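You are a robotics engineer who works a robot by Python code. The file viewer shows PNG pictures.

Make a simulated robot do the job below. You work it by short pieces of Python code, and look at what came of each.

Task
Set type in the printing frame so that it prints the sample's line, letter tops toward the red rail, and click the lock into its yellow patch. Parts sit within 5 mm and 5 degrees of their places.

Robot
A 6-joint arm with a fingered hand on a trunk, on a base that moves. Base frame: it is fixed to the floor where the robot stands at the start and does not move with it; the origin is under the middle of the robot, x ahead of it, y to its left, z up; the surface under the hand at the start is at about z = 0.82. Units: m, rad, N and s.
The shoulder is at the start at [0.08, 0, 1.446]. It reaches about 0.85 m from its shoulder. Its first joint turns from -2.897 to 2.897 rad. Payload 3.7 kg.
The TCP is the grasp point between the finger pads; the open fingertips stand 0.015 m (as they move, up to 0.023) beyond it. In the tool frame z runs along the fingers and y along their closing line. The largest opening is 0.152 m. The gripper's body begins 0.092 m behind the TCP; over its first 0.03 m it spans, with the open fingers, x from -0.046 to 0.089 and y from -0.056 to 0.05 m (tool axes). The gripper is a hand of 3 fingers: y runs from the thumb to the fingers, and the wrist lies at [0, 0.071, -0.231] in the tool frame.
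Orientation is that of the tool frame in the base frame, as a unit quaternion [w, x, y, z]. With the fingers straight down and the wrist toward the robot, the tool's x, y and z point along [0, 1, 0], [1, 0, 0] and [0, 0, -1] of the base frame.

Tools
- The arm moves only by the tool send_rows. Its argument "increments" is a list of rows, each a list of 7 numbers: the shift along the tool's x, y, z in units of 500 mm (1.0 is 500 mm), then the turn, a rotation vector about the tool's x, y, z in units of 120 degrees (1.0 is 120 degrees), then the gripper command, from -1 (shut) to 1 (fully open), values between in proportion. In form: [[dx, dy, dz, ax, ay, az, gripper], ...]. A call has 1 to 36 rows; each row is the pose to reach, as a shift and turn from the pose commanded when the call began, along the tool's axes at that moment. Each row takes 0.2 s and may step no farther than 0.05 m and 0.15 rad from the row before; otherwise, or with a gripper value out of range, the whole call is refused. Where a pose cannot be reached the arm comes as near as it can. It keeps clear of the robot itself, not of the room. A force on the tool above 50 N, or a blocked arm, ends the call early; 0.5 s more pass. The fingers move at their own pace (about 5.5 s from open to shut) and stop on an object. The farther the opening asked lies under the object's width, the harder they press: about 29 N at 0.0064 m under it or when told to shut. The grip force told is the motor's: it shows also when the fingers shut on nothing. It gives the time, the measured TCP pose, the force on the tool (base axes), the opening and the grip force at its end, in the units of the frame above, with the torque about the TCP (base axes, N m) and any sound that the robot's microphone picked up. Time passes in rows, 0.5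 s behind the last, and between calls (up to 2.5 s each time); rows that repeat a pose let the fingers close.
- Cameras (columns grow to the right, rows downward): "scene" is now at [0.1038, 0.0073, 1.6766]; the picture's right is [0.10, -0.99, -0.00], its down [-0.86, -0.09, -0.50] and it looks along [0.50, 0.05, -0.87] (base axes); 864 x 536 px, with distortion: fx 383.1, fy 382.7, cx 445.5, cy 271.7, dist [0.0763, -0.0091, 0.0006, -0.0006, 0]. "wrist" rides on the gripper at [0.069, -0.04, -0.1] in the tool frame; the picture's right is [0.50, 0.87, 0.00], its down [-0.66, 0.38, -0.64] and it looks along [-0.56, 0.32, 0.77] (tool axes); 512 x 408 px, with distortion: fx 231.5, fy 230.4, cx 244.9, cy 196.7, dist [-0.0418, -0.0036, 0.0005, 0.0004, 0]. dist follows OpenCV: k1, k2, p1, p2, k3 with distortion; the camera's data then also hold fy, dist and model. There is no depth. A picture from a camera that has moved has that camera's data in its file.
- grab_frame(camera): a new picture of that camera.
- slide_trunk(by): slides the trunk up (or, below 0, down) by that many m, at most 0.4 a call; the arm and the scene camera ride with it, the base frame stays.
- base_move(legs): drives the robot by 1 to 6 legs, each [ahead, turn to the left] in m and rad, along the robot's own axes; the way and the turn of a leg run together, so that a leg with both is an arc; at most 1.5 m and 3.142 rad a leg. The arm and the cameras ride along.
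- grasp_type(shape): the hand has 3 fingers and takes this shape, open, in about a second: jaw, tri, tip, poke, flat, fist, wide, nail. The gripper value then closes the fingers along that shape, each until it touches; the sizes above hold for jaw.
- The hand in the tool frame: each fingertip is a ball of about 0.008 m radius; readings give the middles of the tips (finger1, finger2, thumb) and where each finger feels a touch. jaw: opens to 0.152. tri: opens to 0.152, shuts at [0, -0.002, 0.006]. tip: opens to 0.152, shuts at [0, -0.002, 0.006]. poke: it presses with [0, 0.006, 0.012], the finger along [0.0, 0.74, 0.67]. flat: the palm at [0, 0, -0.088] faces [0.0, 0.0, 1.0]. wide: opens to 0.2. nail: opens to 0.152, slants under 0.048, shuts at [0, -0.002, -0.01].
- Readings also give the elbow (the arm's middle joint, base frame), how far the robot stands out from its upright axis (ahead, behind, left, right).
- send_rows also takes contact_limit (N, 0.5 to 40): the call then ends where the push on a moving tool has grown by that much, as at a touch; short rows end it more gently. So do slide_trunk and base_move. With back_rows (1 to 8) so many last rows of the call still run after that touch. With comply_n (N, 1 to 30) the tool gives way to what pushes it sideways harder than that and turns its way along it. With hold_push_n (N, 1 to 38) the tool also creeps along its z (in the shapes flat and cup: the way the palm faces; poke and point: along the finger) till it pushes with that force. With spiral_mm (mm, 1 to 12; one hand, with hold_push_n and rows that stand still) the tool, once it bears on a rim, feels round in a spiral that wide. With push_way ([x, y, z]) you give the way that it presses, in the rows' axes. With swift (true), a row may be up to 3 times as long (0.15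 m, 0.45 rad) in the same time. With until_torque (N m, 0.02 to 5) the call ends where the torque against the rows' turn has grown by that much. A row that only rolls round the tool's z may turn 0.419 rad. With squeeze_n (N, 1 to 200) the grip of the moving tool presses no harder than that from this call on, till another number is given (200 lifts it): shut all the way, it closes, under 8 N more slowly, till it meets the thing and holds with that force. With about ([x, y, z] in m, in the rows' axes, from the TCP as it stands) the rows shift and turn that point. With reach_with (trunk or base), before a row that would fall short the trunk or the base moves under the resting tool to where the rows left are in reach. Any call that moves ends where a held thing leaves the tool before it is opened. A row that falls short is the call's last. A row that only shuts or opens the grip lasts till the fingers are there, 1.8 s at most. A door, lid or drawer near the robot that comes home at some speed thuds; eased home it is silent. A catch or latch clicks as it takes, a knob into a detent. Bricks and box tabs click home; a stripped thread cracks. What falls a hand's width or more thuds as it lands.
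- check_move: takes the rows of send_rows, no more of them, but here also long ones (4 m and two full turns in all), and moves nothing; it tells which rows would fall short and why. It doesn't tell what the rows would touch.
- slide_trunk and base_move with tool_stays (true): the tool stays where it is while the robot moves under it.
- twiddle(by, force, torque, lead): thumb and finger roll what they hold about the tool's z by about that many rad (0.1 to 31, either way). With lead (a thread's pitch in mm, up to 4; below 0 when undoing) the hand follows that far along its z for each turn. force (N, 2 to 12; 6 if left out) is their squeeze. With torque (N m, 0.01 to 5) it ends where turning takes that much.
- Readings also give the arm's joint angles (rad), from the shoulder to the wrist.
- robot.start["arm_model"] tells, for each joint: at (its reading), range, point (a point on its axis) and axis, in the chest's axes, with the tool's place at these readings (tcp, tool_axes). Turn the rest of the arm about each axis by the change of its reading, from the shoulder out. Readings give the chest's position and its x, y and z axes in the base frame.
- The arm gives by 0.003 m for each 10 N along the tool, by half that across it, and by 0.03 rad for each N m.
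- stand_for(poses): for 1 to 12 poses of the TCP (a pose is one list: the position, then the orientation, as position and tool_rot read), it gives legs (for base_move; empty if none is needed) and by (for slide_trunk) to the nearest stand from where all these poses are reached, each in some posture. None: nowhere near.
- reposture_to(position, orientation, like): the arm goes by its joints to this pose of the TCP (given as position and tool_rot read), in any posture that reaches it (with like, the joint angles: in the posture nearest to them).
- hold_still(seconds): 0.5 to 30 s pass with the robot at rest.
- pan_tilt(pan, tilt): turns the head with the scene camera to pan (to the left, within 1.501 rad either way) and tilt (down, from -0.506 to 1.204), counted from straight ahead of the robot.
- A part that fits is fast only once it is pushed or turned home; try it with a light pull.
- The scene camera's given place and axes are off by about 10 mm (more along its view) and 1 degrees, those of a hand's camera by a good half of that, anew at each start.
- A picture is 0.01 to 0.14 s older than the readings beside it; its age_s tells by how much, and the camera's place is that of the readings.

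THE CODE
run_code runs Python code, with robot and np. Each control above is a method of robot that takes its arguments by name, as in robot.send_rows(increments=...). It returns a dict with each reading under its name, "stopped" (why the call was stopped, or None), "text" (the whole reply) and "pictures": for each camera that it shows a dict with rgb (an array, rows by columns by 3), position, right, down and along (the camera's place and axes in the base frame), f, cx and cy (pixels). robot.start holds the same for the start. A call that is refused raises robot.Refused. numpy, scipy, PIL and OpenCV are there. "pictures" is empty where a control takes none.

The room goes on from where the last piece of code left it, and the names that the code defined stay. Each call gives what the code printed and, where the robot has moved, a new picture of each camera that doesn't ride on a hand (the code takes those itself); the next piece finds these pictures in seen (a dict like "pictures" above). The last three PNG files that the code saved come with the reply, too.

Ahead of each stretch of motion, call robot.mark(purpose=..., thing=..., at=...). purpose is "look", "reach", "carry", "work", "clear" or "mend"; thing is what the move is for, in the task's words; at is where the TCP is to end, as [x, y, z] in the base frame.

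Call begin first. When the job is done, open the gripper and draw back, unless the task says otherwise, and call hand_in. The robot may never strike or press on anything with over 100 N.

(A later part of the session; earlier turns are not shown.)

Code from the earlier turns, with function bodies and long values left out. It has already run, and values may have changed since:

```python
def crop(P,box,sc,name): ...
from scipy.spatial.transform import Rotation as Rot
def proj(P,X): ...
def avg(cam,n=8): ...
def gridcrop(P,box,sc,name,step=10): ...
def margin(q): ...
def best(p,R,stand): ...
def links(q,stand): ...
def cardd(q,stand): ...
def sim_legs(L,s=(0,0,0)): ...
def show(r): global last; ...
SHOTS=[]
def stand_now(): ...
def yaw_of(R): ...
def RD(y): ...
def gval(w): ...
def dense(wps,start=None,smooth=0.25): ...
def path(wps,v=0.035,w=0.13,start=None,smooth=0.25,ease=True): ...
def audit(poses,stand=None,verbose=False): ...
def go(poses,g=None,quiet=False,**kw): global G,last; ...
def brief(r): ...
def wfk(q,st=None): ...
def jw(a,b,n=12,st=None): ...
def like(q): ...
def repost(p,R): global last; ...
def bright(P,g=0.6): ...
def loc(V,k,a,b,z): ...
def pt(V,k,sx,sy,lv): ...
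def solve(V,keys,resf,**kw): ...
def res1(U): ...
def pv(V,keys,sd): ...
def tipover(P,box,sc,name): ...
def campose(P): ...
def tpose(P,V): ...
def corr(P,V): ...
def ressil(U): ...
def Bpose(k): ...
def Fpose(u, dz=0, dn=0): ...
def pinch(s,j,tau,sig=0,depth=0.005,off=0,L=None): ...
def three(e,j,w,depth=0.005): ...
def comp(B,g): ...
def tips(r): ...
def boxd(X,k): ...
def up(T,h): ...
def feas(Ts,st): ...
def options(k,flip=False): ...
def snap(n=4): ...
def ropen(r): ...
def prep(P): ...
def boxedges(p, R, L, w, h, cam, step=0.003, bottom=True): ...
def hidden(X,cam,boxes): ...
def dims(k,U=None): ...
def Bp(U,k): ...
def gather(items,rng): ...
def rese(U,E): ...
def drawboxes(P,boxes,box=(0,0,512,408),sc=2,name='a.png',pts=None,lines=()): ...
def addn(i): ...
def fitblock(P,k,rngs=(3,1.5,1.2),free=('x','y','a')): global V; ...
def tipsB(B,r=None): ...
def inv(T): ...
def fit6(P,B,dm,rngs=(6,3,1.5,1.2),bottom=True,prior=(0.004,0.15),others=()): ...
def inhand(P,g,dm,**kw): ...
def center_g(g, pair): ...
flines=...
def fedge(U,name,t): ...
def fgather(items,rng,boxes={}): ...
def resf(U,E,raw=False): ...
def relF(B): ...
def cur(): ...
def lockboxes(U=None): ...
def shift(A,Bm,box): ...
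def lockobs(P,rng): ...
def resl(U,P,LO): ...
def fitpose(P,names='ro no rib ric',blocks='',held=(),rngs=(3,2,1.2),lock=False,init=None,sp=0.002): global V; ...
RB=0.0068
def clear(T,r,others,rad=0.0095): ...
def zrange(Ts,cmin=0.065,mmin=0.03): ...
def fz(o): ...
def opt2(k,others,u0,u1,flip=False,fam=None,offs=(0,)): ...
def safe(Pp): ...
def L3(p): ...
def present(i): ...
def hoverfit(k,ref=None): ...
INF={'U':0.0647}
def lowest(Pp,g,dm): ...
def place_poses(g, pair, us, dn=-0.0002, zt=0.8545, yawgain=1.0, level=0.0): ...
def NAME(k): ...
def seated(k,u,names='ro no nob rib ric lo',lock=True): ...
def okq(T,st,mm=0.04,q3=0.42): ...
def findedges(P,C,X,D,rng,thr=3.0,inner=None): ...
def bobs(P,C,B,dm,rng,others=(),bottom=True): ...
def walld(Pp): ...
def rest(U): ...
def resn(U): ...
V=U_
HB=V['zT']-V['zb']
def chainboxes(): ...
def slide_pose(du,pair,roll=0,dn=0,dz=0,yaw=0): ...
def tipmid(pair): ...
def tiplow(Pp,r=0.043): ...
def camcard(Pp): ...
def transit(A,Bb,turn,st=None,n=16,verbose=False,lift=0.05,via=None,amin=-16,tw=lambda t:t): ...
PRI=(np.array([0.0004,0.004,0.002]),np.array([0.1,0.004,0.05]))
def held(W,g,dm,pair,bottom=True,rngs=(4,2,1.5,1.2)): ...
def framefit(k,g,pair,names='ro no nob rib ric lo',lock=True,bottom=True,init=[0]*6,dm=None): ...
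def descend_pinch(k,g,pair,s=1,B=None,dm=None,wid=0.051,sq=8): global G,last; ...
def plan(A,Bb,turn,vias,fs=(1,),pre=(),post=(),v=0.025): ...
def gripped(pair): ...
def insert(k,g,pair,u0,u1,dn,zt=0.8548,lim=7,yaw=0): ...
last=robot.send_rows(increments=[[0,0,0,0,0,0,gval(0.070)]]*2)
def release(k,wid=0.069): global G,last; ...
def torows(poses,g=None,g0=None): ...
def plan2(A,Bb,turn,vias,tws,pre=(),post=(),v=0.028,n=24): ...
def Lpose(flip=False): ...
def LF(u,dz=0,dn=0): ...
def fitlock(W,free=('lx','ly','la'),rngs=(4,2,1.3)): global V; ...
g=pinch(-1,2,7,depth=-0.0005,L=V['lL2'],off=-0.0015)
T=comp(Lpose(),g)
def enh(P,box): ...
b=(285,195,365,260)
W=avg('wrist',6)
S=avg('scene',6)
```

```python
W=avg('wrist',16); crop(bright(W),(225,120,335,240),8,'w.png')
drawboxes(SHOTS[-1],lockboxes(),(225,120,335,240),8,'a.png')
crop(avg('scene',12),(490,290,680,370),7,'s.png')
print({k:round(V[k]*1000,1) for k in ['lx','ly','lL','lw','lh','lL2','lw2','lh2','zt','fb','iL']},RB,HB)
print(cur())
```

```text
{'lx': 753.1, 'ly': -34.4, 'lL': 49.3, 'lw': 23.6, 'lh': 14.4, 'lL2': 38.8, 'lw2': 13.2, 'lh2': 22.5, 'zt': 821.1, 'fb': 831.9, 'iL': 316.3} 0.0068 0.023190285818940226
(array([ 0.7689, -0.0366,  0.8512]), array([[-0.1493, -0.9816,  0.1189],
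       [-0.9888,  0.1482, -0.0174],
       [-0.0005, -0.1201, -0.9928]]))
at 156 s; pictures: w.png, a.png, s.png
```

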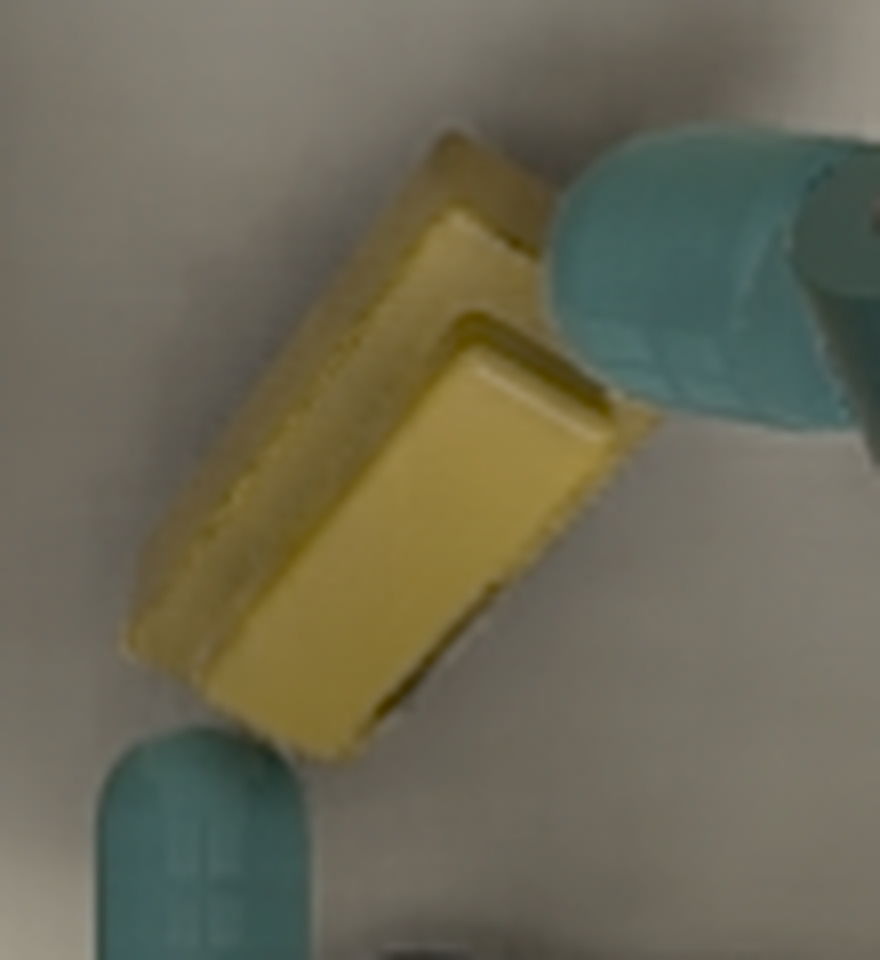

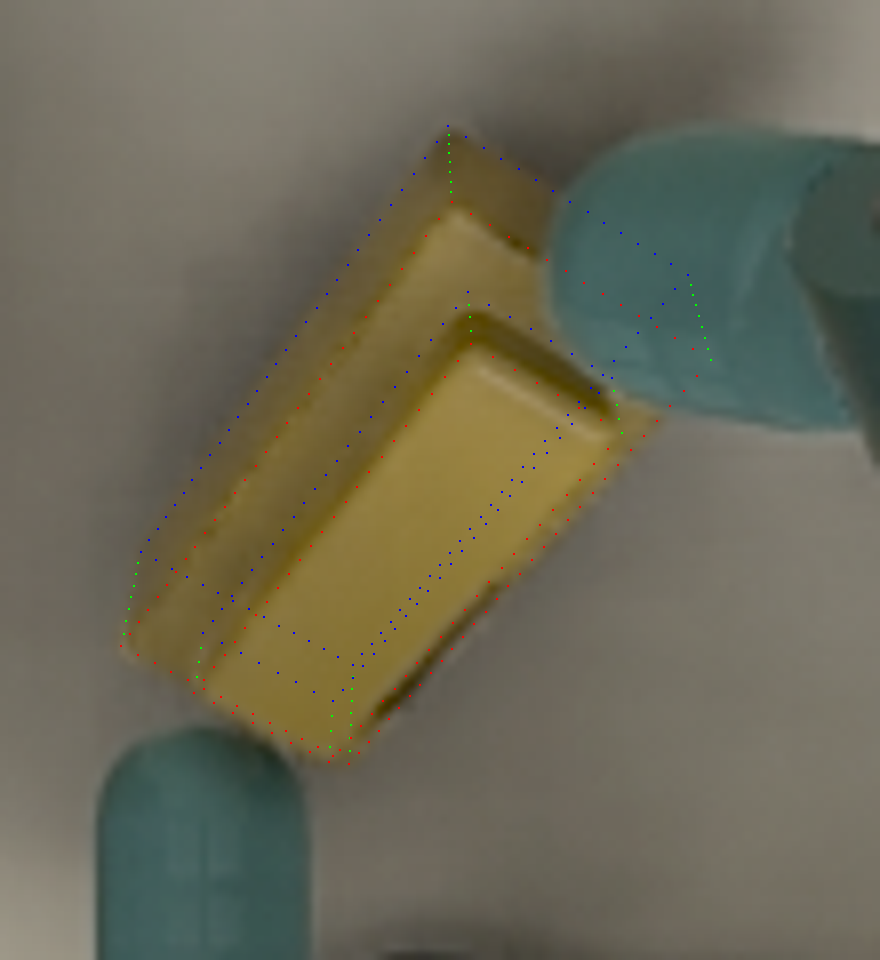

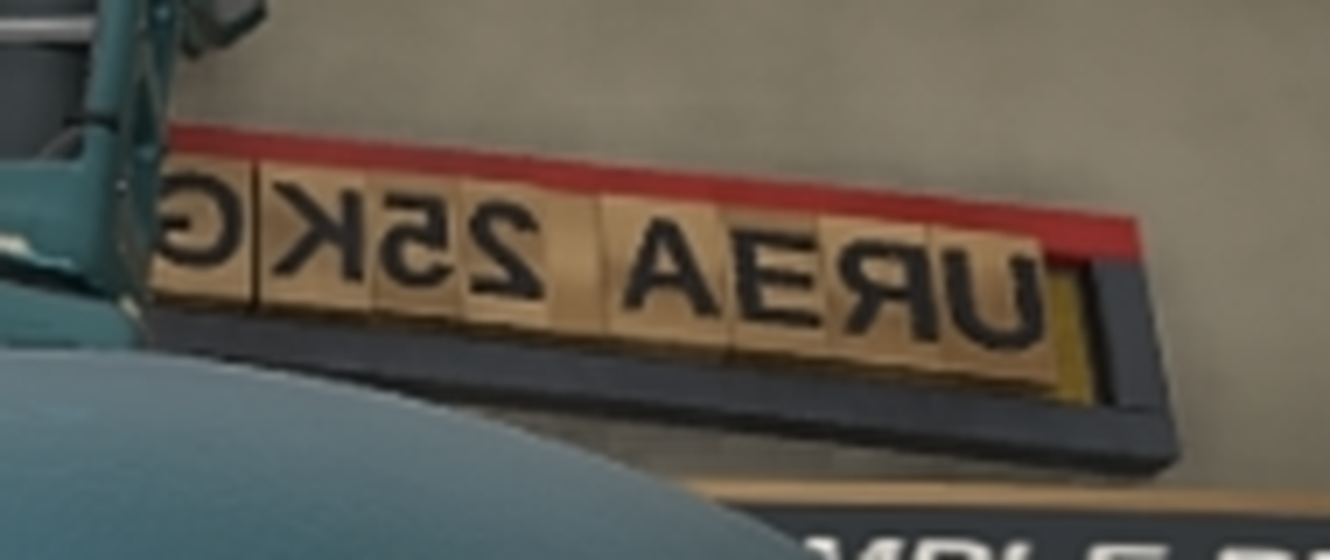

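```python
T=up(cur(),0.001)
robot.mark(purpose='reach',thing='lock',at=L3(T[0]))
go([T]*4,[gval(0.0385)]*2+[gval(0.0345)]*2,squeeze_n=12)
W=snap(); print(last.get('touch'))
t=last.get('touch')
if t:
    for j in (0,1):
        if t[j] is not None and len(t[j])==3:
            d=cur()[1]@(np.array(t[j])-W['tips'][j]); print(j,np.round(Lpose()[1].T@d*1000,1))
crop(bright(W),(205,100,355,260),6,'w.png')
```

```text
stopped: None | yaw 171.4 | t: 162.0 | position: [0.77, -0.0365, 0.8529] | ft_force: [-0.6, 0.6, 0.8] | mean force: [-0.01, -0.14, -0.16] | torque: [0.0, 0.0, -0.01] | gripper_width: 0.0431 | finger_force: 12.6 | fingertips: [[0.0284, 0.0163, 0.0062], [-0.0277, 0.0157, 0.007], [0.0003, -0.0193, 0.0015]] | touch: [[0.0256, 0.0201, 0.0158], [-0.0252, 0.0201, 0.0164], -] | joint angles: [0.127, 0.387, 0.0, 0.932, -0.311, -0.532, -2.724] | joints allow a turn about the tool's z of: [1.047, 0.0] | chest position: [0.1892, -0.0621, 1.4744]
  err mm [1.1 0.1 0.7] deg [-0.   -0.09 -0.02]
shot 53 cam-read mm [-1.4  1.6  0.5]
[[0.0256, 0.0201, 0.0158], [-0.0252, 0.0201, 0.0164], None]
0 [  2.8   2.6 -10. ]
1 [-2.5  3.2 -9.9]
at 164 s; pictures: scene, w.png
```

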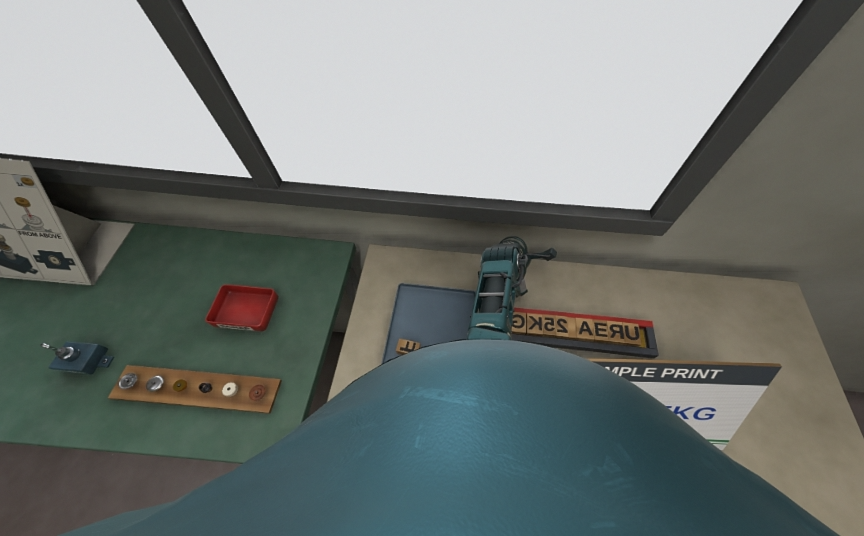

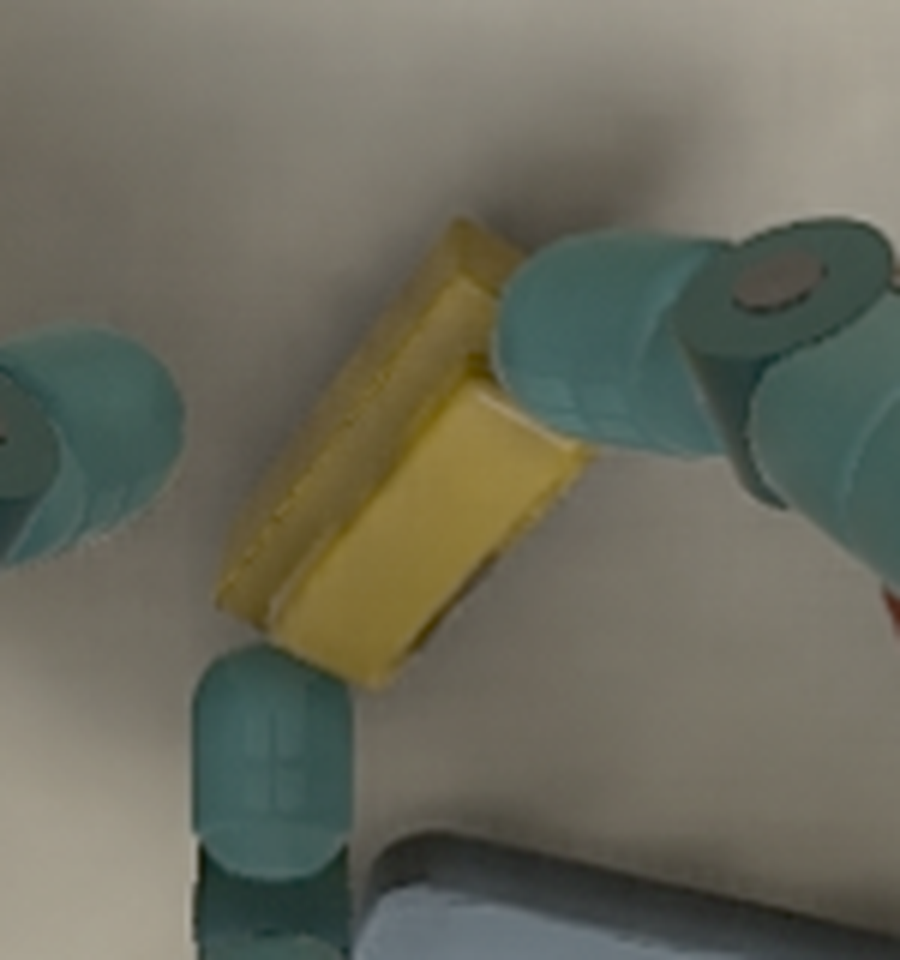

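```python
W=SHOTS[-1]
print([round(V.get('n52_%d'%j,0)*1000,1) for j in range(6)])
fitpose(W,'ro rib',lock=True,held=chainboxes(),init=[V.get('n52_%d'%j,0) for j in range(6)])
p,R=cur(); Lp=Lpose()
for j in (0,1):
    print('tip',np.round(Lp[1].T@(p+R@W['tips'][j]-Lp[0])*1000,1),'touch',np.round(Lp[1].T@(p+R@np.array(last['touch'][j])-Lp[0])*1000,1))
print('thumb',np.round(Lp[1].T@(p+R@W['tips'][2]-Lp[0])*1000,1))
C=corr(W,V)
drawboxes(W,lockboxes(),(205,100,355,260),6,'a.png',pts=proj(C,[p+R@np.array(last['touch'][j]) for j in (0,1)]+[p+R@W['tips'][j] for j in range(3)]))
drawboxes(W,lockboxes()+chainboxes(),(0,0,512,408),2,'b.png',lines=flines())
print(PRI)
```

```text
[-0.9, -0.5, -1.7, 0.1, 1.5, 0.4]
pose fix 0 0 70 pts rms 0.34 [-0.8 -0.4 -0.6  0.3  0.8  0.4]
tip [-28.4  -0.8   0.6] touch [-25.6   1.8  -9.4]
tip [27.7 -1.5 -0.1] touch [ 25.2   1.7 -10. ]
thumb [ -0.3 -35.6   9.5]
(array([0.0004, 0.004 , 0.002 ]), array([0.1  , 0.004, 0.05 ]))
at 164 s; pictures: a.png, b.png
```

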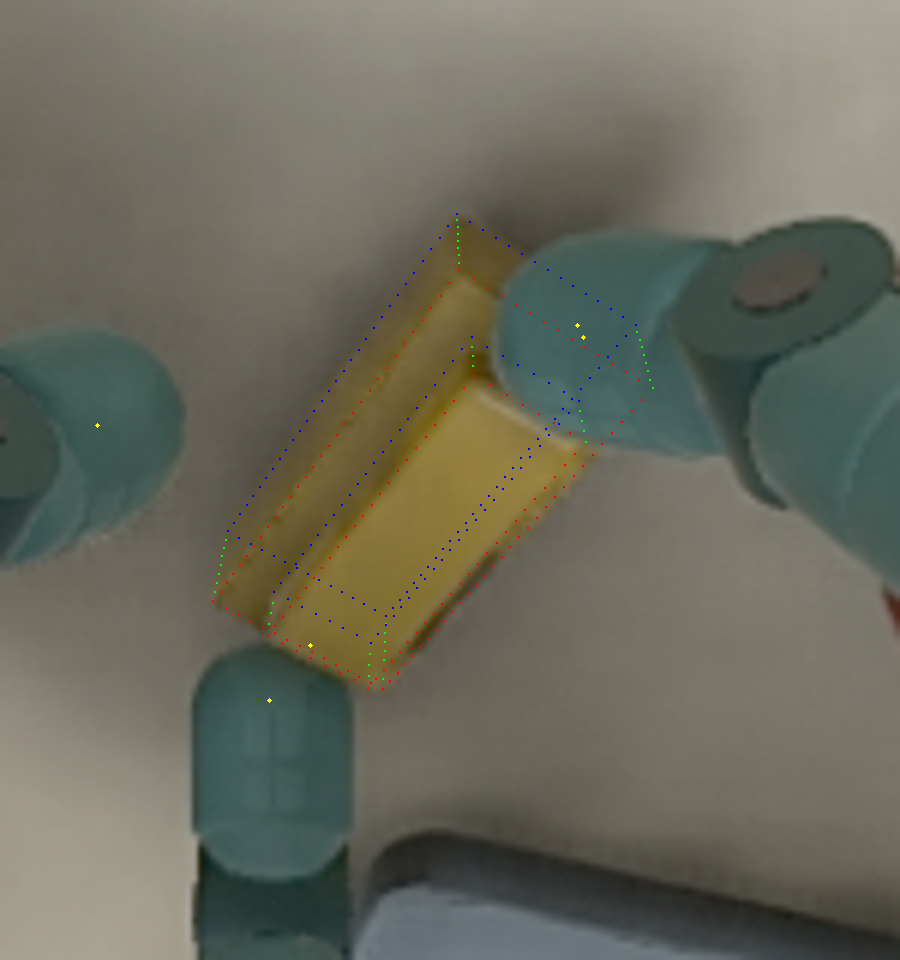

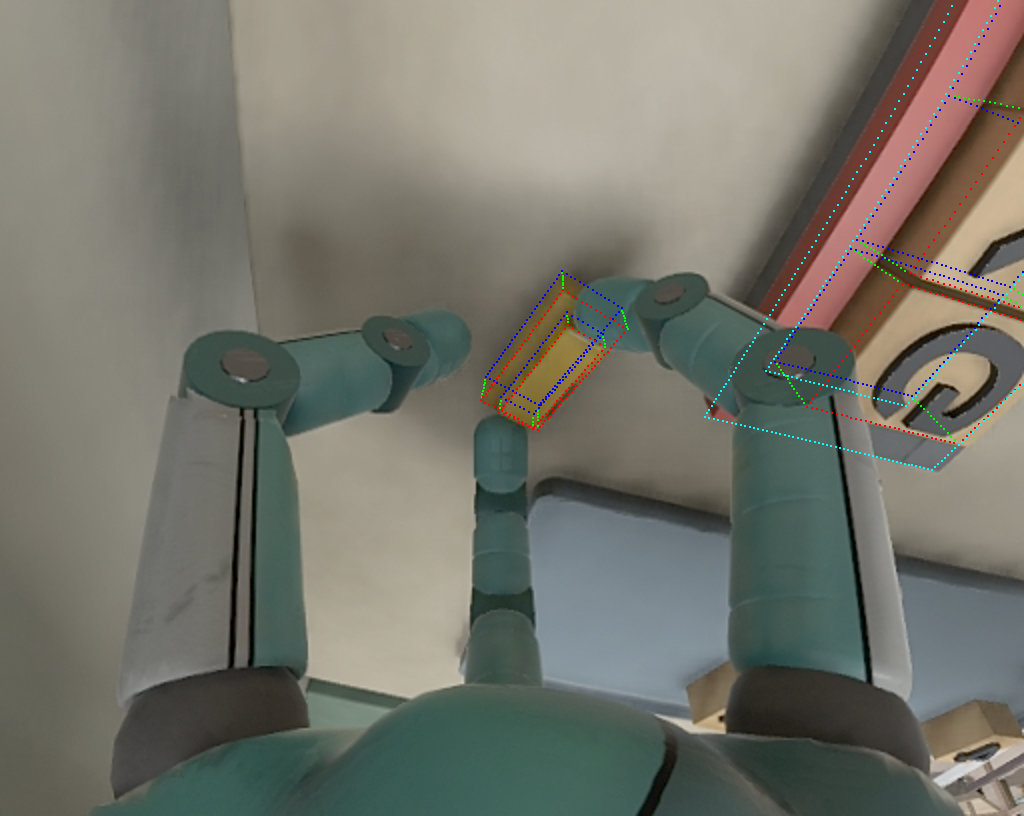

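```python
gL=comp(inv(Lpose()),cur()); st=stand_now(); print(st)
for z in (1.42,1.425,1.43,1.435,1.44):
    o=[]
    for dz in (0.013,0,-0.008):
        T=comp(LF(0.3035,dz,-0.0005),gL); s=(*st[:3],z); q,m=best(*T,s); o.append((np.round(q,2).tolist() if q is not None else None,round(m,2),round(cardd(q,s),3) if q is not None else None,round(camcard([T]),3)))
    print(z,o)
A0=cur(); A=up(A0,0.03); Bb=comp(LF(0.309,0.057,-0.0005),gL)
print(A[0],Bb[0],yaw_of(Bb[1]))
mid=(A[0]+Bb[0])/2
vias=[None,tuple(mid+[0.03,0,0.02]),tuple(mid+[0.05,-0.03,0.02]),tuple(mid+[0.0,0,0.02])]
PpL=plan(A,Bb,-71,vias,fs=(1,-1.5,1.5),pre=[A],v=0.025)
print(len(PpL))
for T in PpL:
    B=comp(T,inv(gL)); p,R=comp(inv(LF(0)),B); print(np.round(p*1000),np.round(np.degrees(Rot.from_matrix(R).as_rotvec())))
```

```text
(0.1892, -0.0621, np.float64(0.1913554701409977), 1.4744)
1.42 [([0.69, 0.68, 0.71, -0.77, -0.97, -1.93], np.float64(0.68), np.float64(0.077), np.float64(0.046)), ([0.69, 0.71, 0.6, -0.81, -0.91, -1.86], np.float64(0.56), np.float64(0.077), np.float64(0.052)), ([0.69, 0.74, 0.5, -0.85, -0.86, -1.79], np.float64(0.47), np.float64(0.079), np.float64(0.055))]
1.425 [([0.69, 0.69, 0.67, -0.78, -0.95, -1.9], np.float64(0.64), np.float64(0.082), np.float64(0.046)), ([0.69, 0.73, 0.54, -0.83, -0.88, -1.82], np.float64(0.51), np.float64(0.083), np.float64(0.052)), ([0.69, 0.77, 0.42, -0.89, -0.83, -1.74], np.float64(0.38), np.float64(0.086), np.float64(0.055))]
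1.43 [([0.69, 0.7, 0.63, -0.8, -0.92, -1.88], np.float64(0.59), np.float64(0.087), np.float64(0.046)), ([0.69, 0.75, 0.47, -0.86, -0.85, -1.77], np.float64(0.44), np.float64(0.089), np.float64(0.052)), (None, -9, None, np.float64(0.055))]
1.435 [([0.69, 0.72, 0.58, -0.82, -0.9, -1.84], np.float64(0.54), np.float64(0.092), np.float64(0.046)), ([0.69, 0.79, 0.36, -0.91, -0.81, -1.7], np.float64(0.33), np.float64(0.097), np.float64(0.052)), (None, -9, None, np.float64(0.055))]
1.44 [([0.69, 0.74, 0.52, -0.85, -0.87, -1.8], np.float64(0.48), np.float64(0.097), np.float64(0.046)), (None, -9, None, np.float64(0.052)), (None, -9, None, np.float64(0.055))]
[ 0.7692 -0.0369  0.8823] [ 0.718  -0.386   0.9201] 99.71202239868913
None 1 turn -72 lean [0, 0, 0, 0, 0, 0, 0, 0, 0, 0, 0, 0, 0, 0, 0, 0] OK rows 17 margin 0.23 card 0.078 jump 0.14  hand 0.029 True
None -1.5 turn -72 lean [0, 0, 0, 0, 0, 0, 0, 0, 0, 0, 0, 0, 0, 0, 0, 0] OK rows 17 margin 0.23 card 0.084 jump 0.13  hand 0.029 True
None 1.5 turn -72 lean [0, 0, 0, 0, 0, 0, 0, 0, 0, 0, 0, 0, 0, 0, 0, 0] OK rows 17 margin 0.13 card 0.074 jump 0.16  hand 0.029 True
(np.float64(0.7735616055128585), np.float64(-0.21144177426776695), np.float64(0.9212230885780992)) 1 turn -72 lean [0, 0, 0, 0, 0, 0, 0, 0, 0, 0, 0, 0, 0, 0, 0, 0] OK rows 17 margin 0.22 card 0.087 jump 0.12  hand 0.029 True
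(np.float64(0.7735616055128585), np.float64(-0.21144177426776695), np.float64(0.9212230885780992)) -1.5 turn -72 lean [0, 0, 0, 0, 0, 0, 0, 0, 0, 0, 0, 0, 0, 0, 0, 0] OK rows 17 margin 0.23 card 0.093 jump 0.13  hand 0.029 True
(np.float64(0.7735616055128585), np.float64(-0.21144177426776695), np.float64(0.9212230885780992)) 1.5 turn -72 lean [0, 0, 0, 0, 0, 0, 0, 0, 0, 0, 0, 0, 0, 0, 0, 0] OK rows 17 margin 0.13 card 0.082 jump 0.14  hand 0.029 True
(np.float64(0.7935616055128585), np.float64(-0.24144177426776695), np.float64(0.9212230885780992)) 1 turn -72 lean [0, 0, 0, 0, 0, 0, 0, 0, 0, 0, 0, 0, 0, 0, 0, 0] OK rows 17 margin 0.22 card 0.089 jump 0.10  hand 0.029 True
(np.float64(0.7935616055128585), np.float64(-0.24144177426776695), np.float64(0.9212230885780992)) -1.5 turn -72 lean [0, 0, 0, 0, 0, 0, 0, 0, 0, 0, 0, 0, 0, 0, 0, 0] OK rows 17 margin 0.23 card 0.094 jump 0.11  hand 0.029 True
(np.float64(0.7935616055128585), np.float64(-0.24144177426776695), np.float64(0.9212230885780992)) 1.5 turn -72 lean [0, 0, 0, 0, 0, 0, 0, 0, 0, 0, 0, 0, 0, 0, 0, 0] OK rows 17 margin 0.10 card 0.084 jump 0.14  hand 0.029 True
(np.float64(0.7435616055128584), np.float64(-0.21144177426776695), np.float64(0.9212230885780992)) 1 turn -72 lean [0, 0, 0, 0, 0, 0, 0, 0, 0, 0, 0, 0, 0, 0, 0, 0] OK rows 17 margin 0.22 card 0.082 jump 0.15  hand 0.029 True
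(np.float64(0.7435616055128584), np.float64(-0.21144177426776695), np.float64(0.9212230885780992)) -1.5 turn -72 lean [0, 0, 0, 0, 0, 0, 0, 0, 0, 0, 0, 0, 0, 0, 0, 0] OK rows 17 margin 0.23 card 0.087 jump 0.12  hand 0.029 True
(np.float64(0.7435616055128584), np.float64(-0.21144177426776695), np.float64(0.9212230885780992)) 1.5 turn -72 lean [0, 0, 0, 0, 0, 0, 0, 0, 0, 0, 0, 0, 0, 0, 0, 0] OK rows 17 margin 0.12 card 0.078 jump 0.17  hand 0.029 True
17
[93. 15.  2.] [-0. -0. 72.]
[91.  7. 20.] [-0. -0. 70.]
[ 84. -14.  23.] [-0.  0. 65.]
[ 77. -36.  25.] [-0. -0. 60.]
[ 71. -57.  28.] [ 0.  0. 55.]
[ 64. -79.  30.] [-0. -0. 50.]
[  58. -100.   33.] [ 0.  0. 46.]
[  51. -122.   35.] [ 0.  0. 41.]
[  45. -144.   38.] [ 0.  0. 36.]
[  39. -166.   41.] [ 0. -0. 31.]
[  32. -187.   43.] [ 0. -0. 26.]
[  26. -210.   46.] [-0.  0. 21.]
[  20. -232.   48.] [-0.  0. 17.]
[  14. -254.   51.] [-0.  0. 12.]
[   8. -276.   53.] [-0. -0.  7.]
[   2. -299.   56.] [-0. -0.  2.]
[  -0. -309.   57.] [ 0. -0. -0.]
at 164 s; pictures: none, as the robot has not moved
```

```python
Tf=comp(LF(0.3035,0,-0.0005),gL)
robot.mark(purpose='carry',thing='lock',at=L3(Tf[0]))
A0=cur(); go([up(A0,0.003),up(A0,0.009),up(A0,0.015)])
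W=snap()
def heldlock(g,T=None):
    B=comp(T or cur(),inv(g)); return [((B[0]-B[1][:,2]*(V['lh2']-V['lh']),B[1]),(V['lL'],V['lw'],V['lh'])),(B,(V['lL2'],V['lw2'],V['lh2']-V['lh']))]
drawboxes(W,heldlock(gL),(205,100,355,260),6,'a.png')
```

```text
stopped: None | yaw 171.4 | t: 165.6 | position: [0.7698, -0.0366, 0.8673] | ft_force: [-0.2, 0.1, 0.7] | torque: [0.01, 0.02, -0.01] | gripper_width: 0.0431 | finger_force: 11.8 | fingertips: [[0.0284, 0.0163, 0.0062], [-0.0277, 0.0157, 0.007], [0.0003, -0.0193, 0.0015]] | touch: [[0.025, 0.0202, 0.0155], [-0.0246, 0.0199, 0.0154], -] | joint angles: [0.127, 0.361, 0.0, 1.031, -0.276, -0.602, -2.765] | joints allow a turn about the tool's z of: [1.222, 0.0] | chest position: [0.189, -0.0621, 1.4744]
  err mm [ 0.6  0.3 -0. ] deg [ 0.14 -0.06 -0.01]
shot 54 cam-read mm [0.9 2.8 0.3]
at 168 s; pictures: scene, a.png
```

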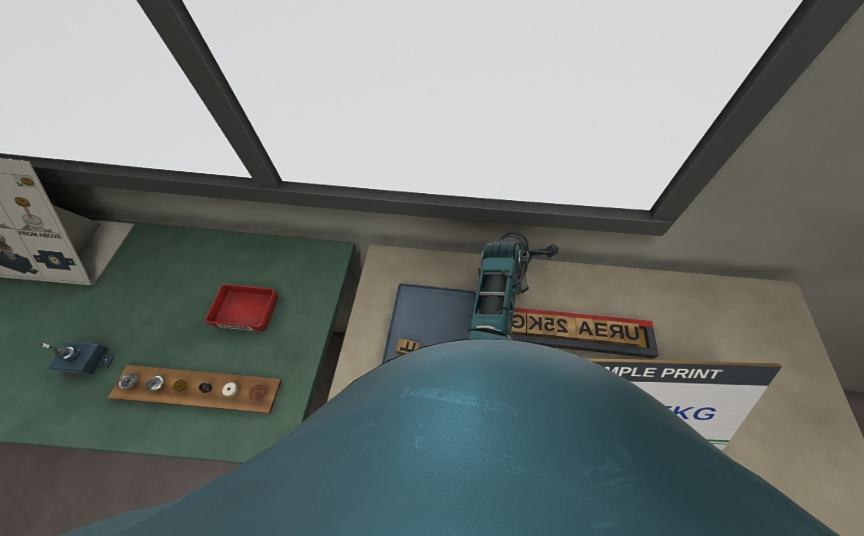

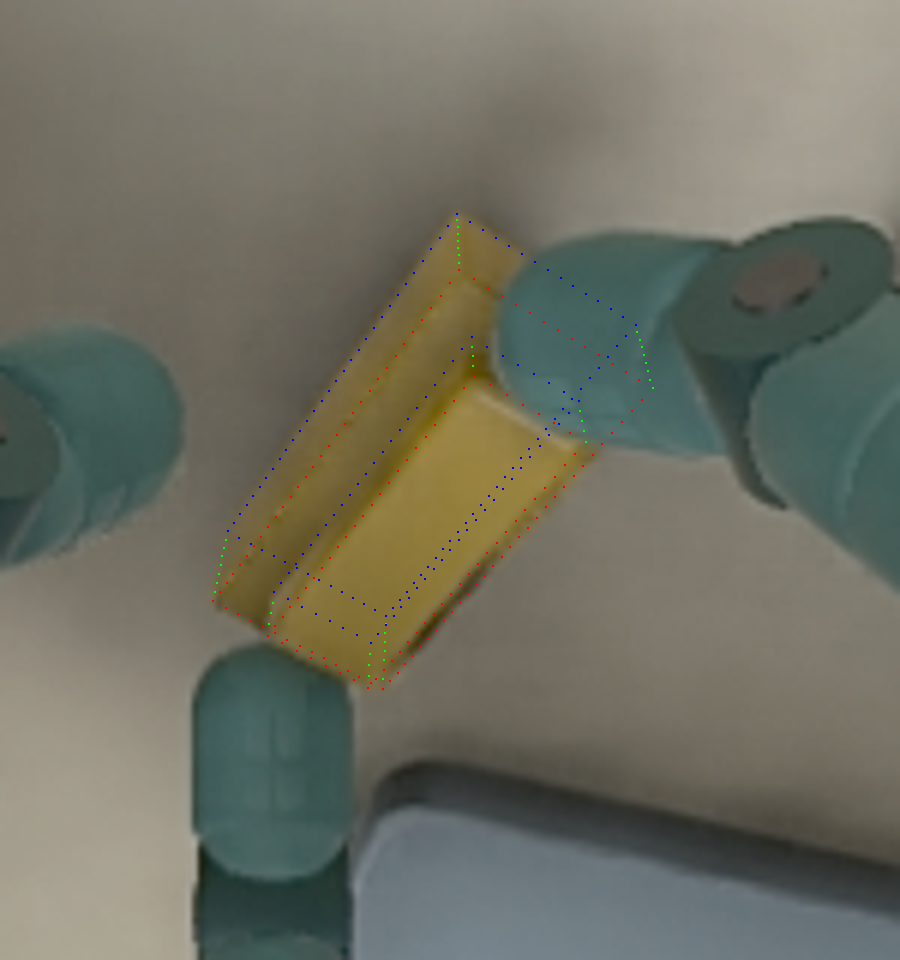

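```python
A=up(cur(),0.022); Bb=comp(LF(0.309,0.057,-0.0005),gL); mid=(A[0]+Bb[0])/2
PpL=plan(A,Bb,-71,[tuple(mid+[0.03,0,0.015])],fs=(-1.5,),pre=[A],v=0.025)
lo=lowest(PpL,gL,(V['lL'],V['lw'],V['lh2'])); ns=[comp(inv(LF(0)),comp(T,inv(gL)))[0][0] for T in PpL]
print(np.round(np.c_[ns,lo],3).tolist())
assert all(z>0.872 or n>0.075 for n,z in zip(ns,lo))
safe(PpL); go(PpL)
W=snap()
drawboxes(W,heldlock(gL)+chainboxes(),(0,0,512,408),2,'a.png',lines=flines())
```

```text
(np.float64(0.7738773399993802), np.float64(-0.21130575421194828), np.float64(0.919711491421379)) -1.5 turn -72 lean [0, 0, 0, 0, 0, 0, 0, 0, 0, 0, 0, 0, 0, 0, 0, 0] OK rows 17 margin 0.20 card 0.094 jump 0.12  hand 0.029 True
[[0.094, 0.849], [0.092, 0.861], [0.089, 0.864], [0.085, 0.868], [0.082, 0.871], [0.077, 0.874], [0.072, 0.877], [0.067, 0.879], [0.061, 0.881], [0.055, 0.883], [0.048, 0.885], [0.04, 0.886], [0.032, 0.887], [0.023, 0.888], [0.014, 0.889], [0.004, 0.889], [-0.0, 0.889]]
stopped: None | yaw 99.6 | t: 173.9 | position: [0.7161, -0.3857, 0.9212] | ft_force: [1.0, 0.1, 0.0] | torque: [-0.01, -0.05, -0.01] | gripper_width: 0.0431 | finger_force: 12.2 | fingertips: [[0.0284, 0.0163, 0.0062], [-0.0277, 0.0157, 0.007], [0.0003, -0.0193, 0.0015]] | touch: [[0.0251, 0.0205, 0.0152], [-0.0249, 0.0205, 0.0154], -] | joint angles: [0.7, 0.712, 0.0, 0.614, -0.801, -0.915, -1.873] | joints allow a turn about the tool's z of: [0.175, -0.698] | chest position: [0.1892, -0.0623, 1.4744]
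  err mm [-1.9  0.3  1.1] deg [ 0.04 -0.05 -0.06]
shot 55 cam-read mm [ 0.4  2.8 -0.1]
at 176 s; pictures: scene, a.png
```

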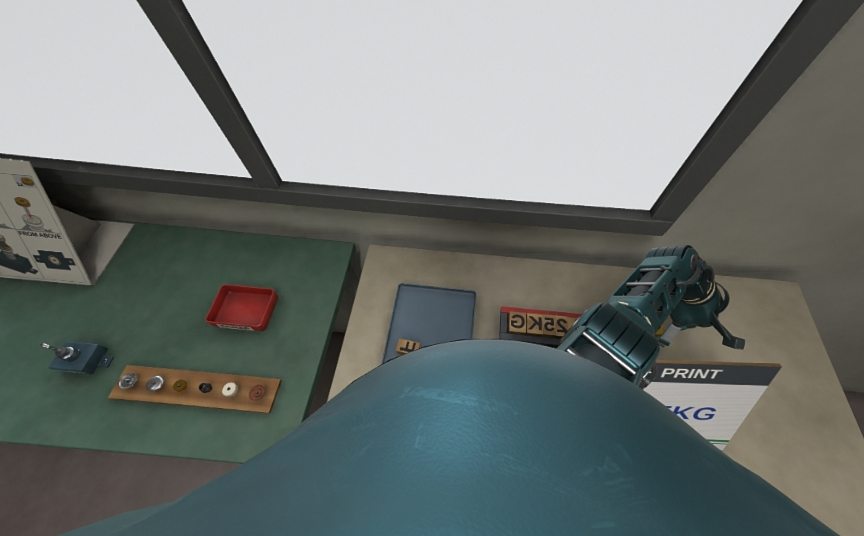

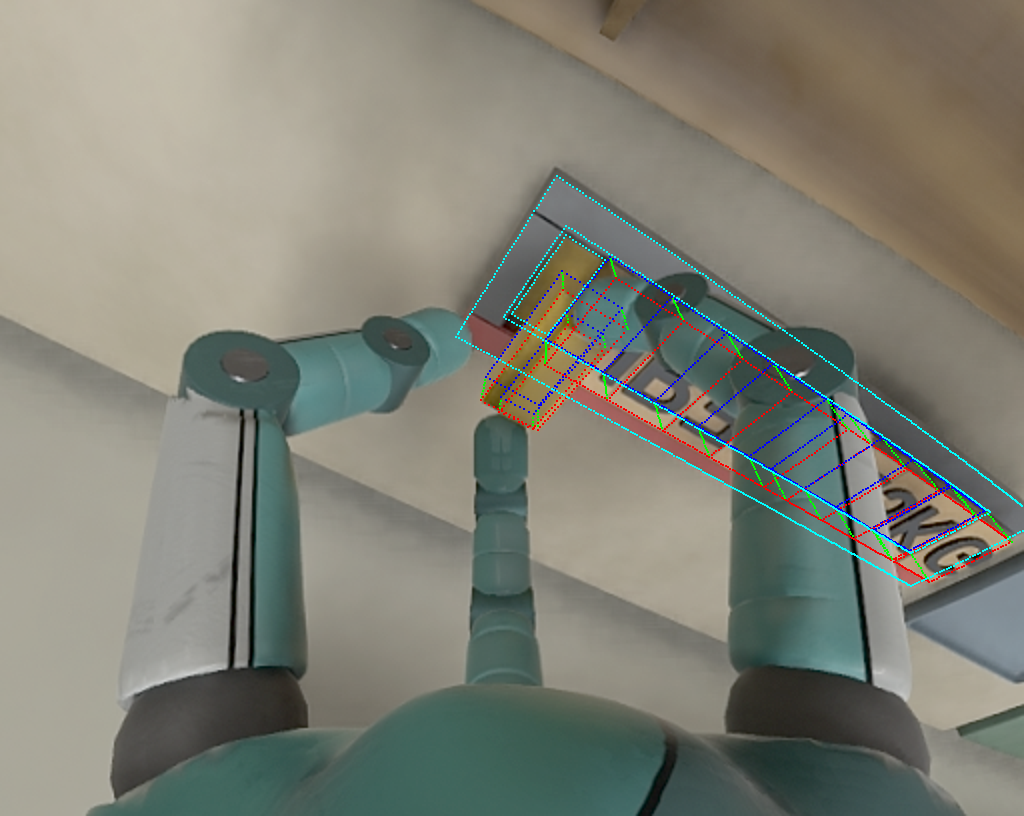

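```python
W=SHOTS[-1]
fitpose(W,'ro no nob Ro lo',held=heldlock(gL)+chainboxes(),init=[0]*6,rngs=(4,2.5,1.5,1.2))
def relL():
    B=comp(cur(),inv(gL)); p,R=comp(inv(LF(0)),B); print('lock in frame: n %.1f u %.1f dz %.1f'%(p[0]*1000,-p[1]*1000,p[2]*1000),'rot',np.round(np.degrees(Rot.from_matrix(R).as_rotvec()),1)); return p
relL()
drawboxes(W,heldlock(gL)+chainboxes()[:0]+[(Fpose(INF['U']),dims('U'))],(210,70,370,230),6,'a.png',lines=flines())
crop(bright(W),(210,70,370,230),6,'w.png')
drawboxes(W,heldlock(gL)+chainboxes(),(400,190,512,320),7,'b.png',lines=flines())
```

```text
pose fix 60 0 66 pts rms 0.22 [-0.3  0.  -0.1  0.1  0.3 -0.4]
lock in frame: n -2.5 u 308.3 dz 58.0 rot [ 0.  -0.  -0.1]
at 176 s; pictures: a.png, w.png, b.png
```

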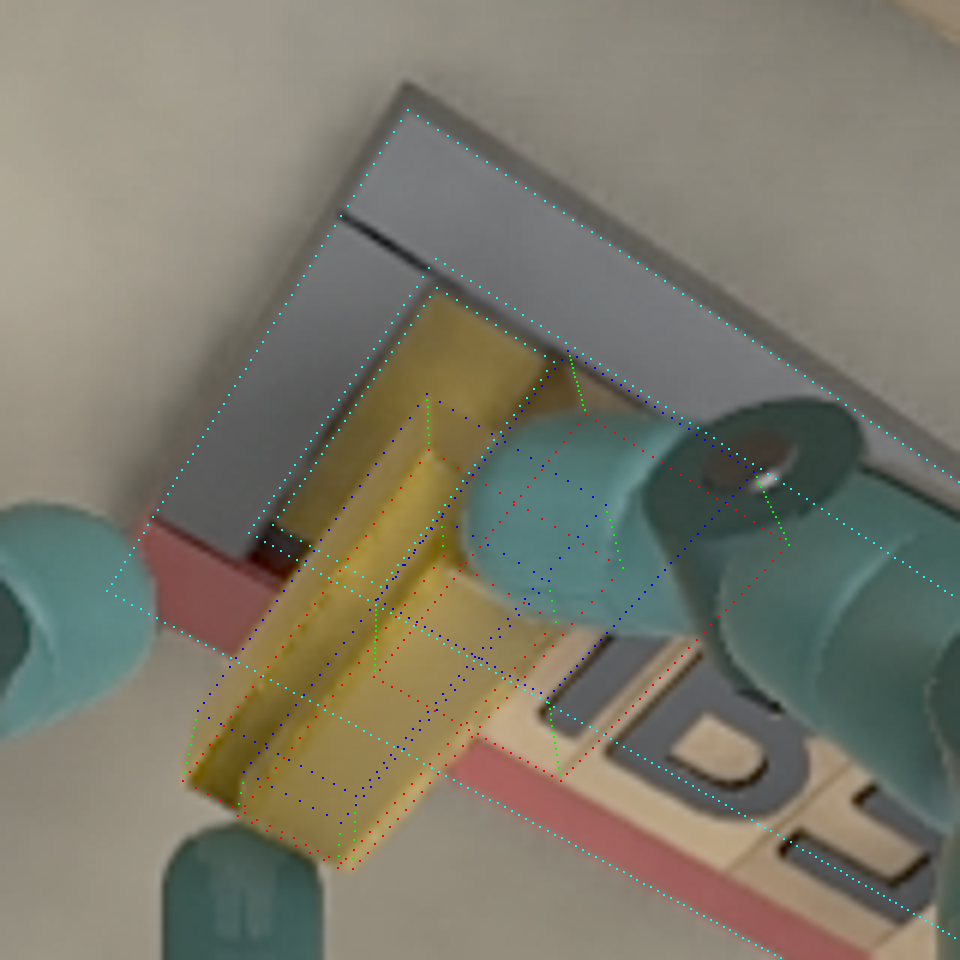

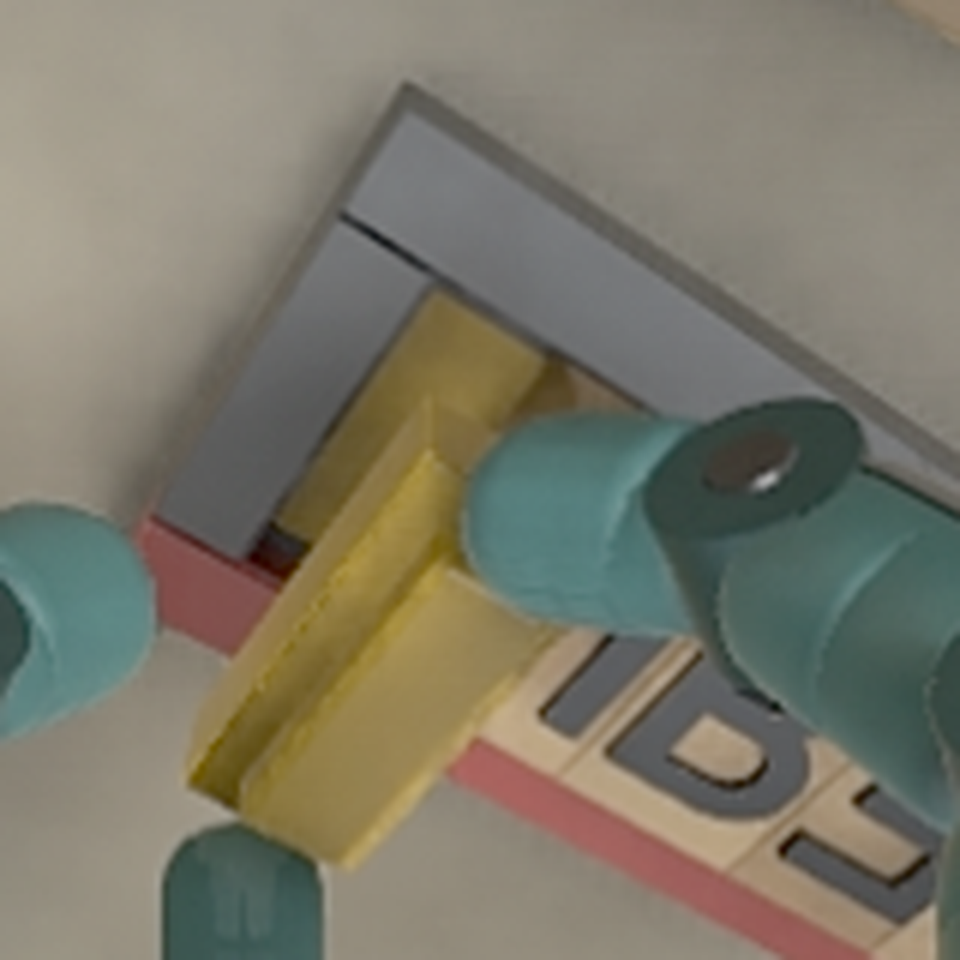

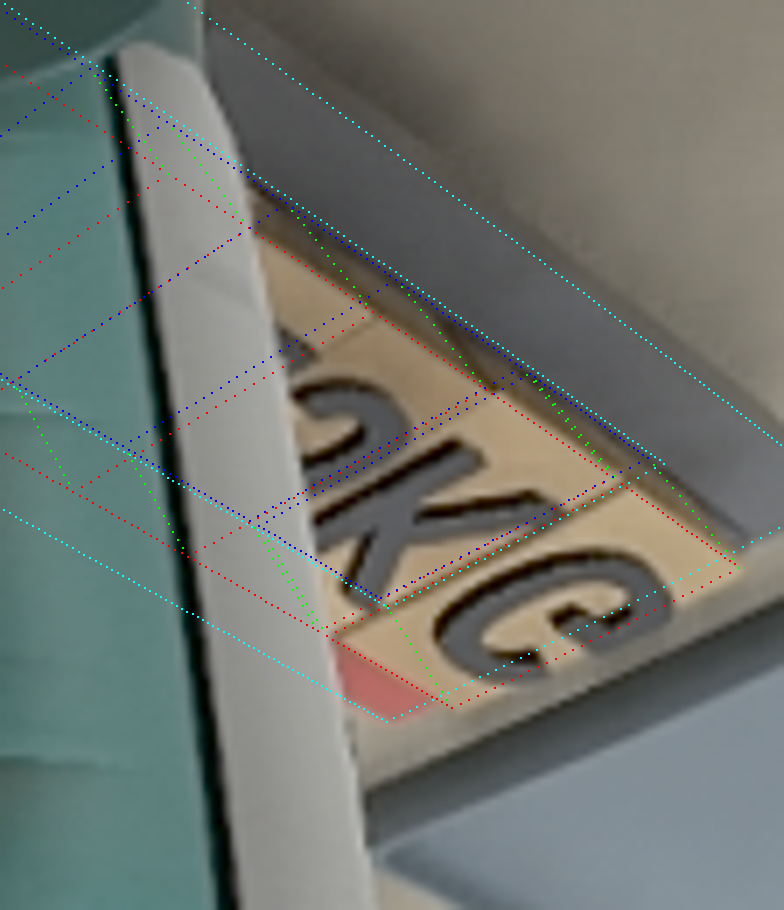

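```python
last=robot.slide_trunk(by=-0.045,contact_limit=4); brief(last)
W=snap(8)
fitpose(W,'ro no nob Ro lo',held=heldlock(gL)+chainboxes(),init=[0]*6,rngs=(4,2.5,1.5,1.2)); relL()
drawboxes(W,heldlock(gL)+[(Fpose(INF['U']),dims('U'))],(200,85,360,245),6,'a.png',lines=flines())
crop(bright(W),(200,85,360,245),6,'w.png')
drawboxes(W,heldlock(gL)+chainboxes(),(0,0,512,408),2,'b.png',lines=flines())
```

```text
stopped: None | yaw 99.6 | t: 181.3 | position: [0.7166, -0.385, 0.8763] | ft_force: [-0.5, 0.1, -0.1] | torque: [-0.02, -0.02, -0.01] | gripper_width: 0.0431 | finger_force: 12.1 | fingertips: [[0.0284, 0.0163, 0.0062], [-0.0277, 0.0157, 0.007], [0.0003, -0.0193, 0.0015]] | touch: [[0.0254, 0.0198, 0.0157], [-0.0253, 0.0201, 0.0158], -] | joint angles: [0.7, 0.717, 0.0, 0.597, -0.81, -0.908, -1.864] | chest position: [0.1903, -0.0635, 1.431]
shot 56 cam-read mm [ 1.4  1.  -0.6]
pose fix 38 0 44 pts rms 0.25 [-0.7 -1.3 -0.   0.5 -0.4 -1.1]
lock in frame: n -2.5 u 308.9 dz 13.1 rot [-0.1 -0.1 -0.1]
at 185 s; pictures: scene, a.png, w.png, b.png
```

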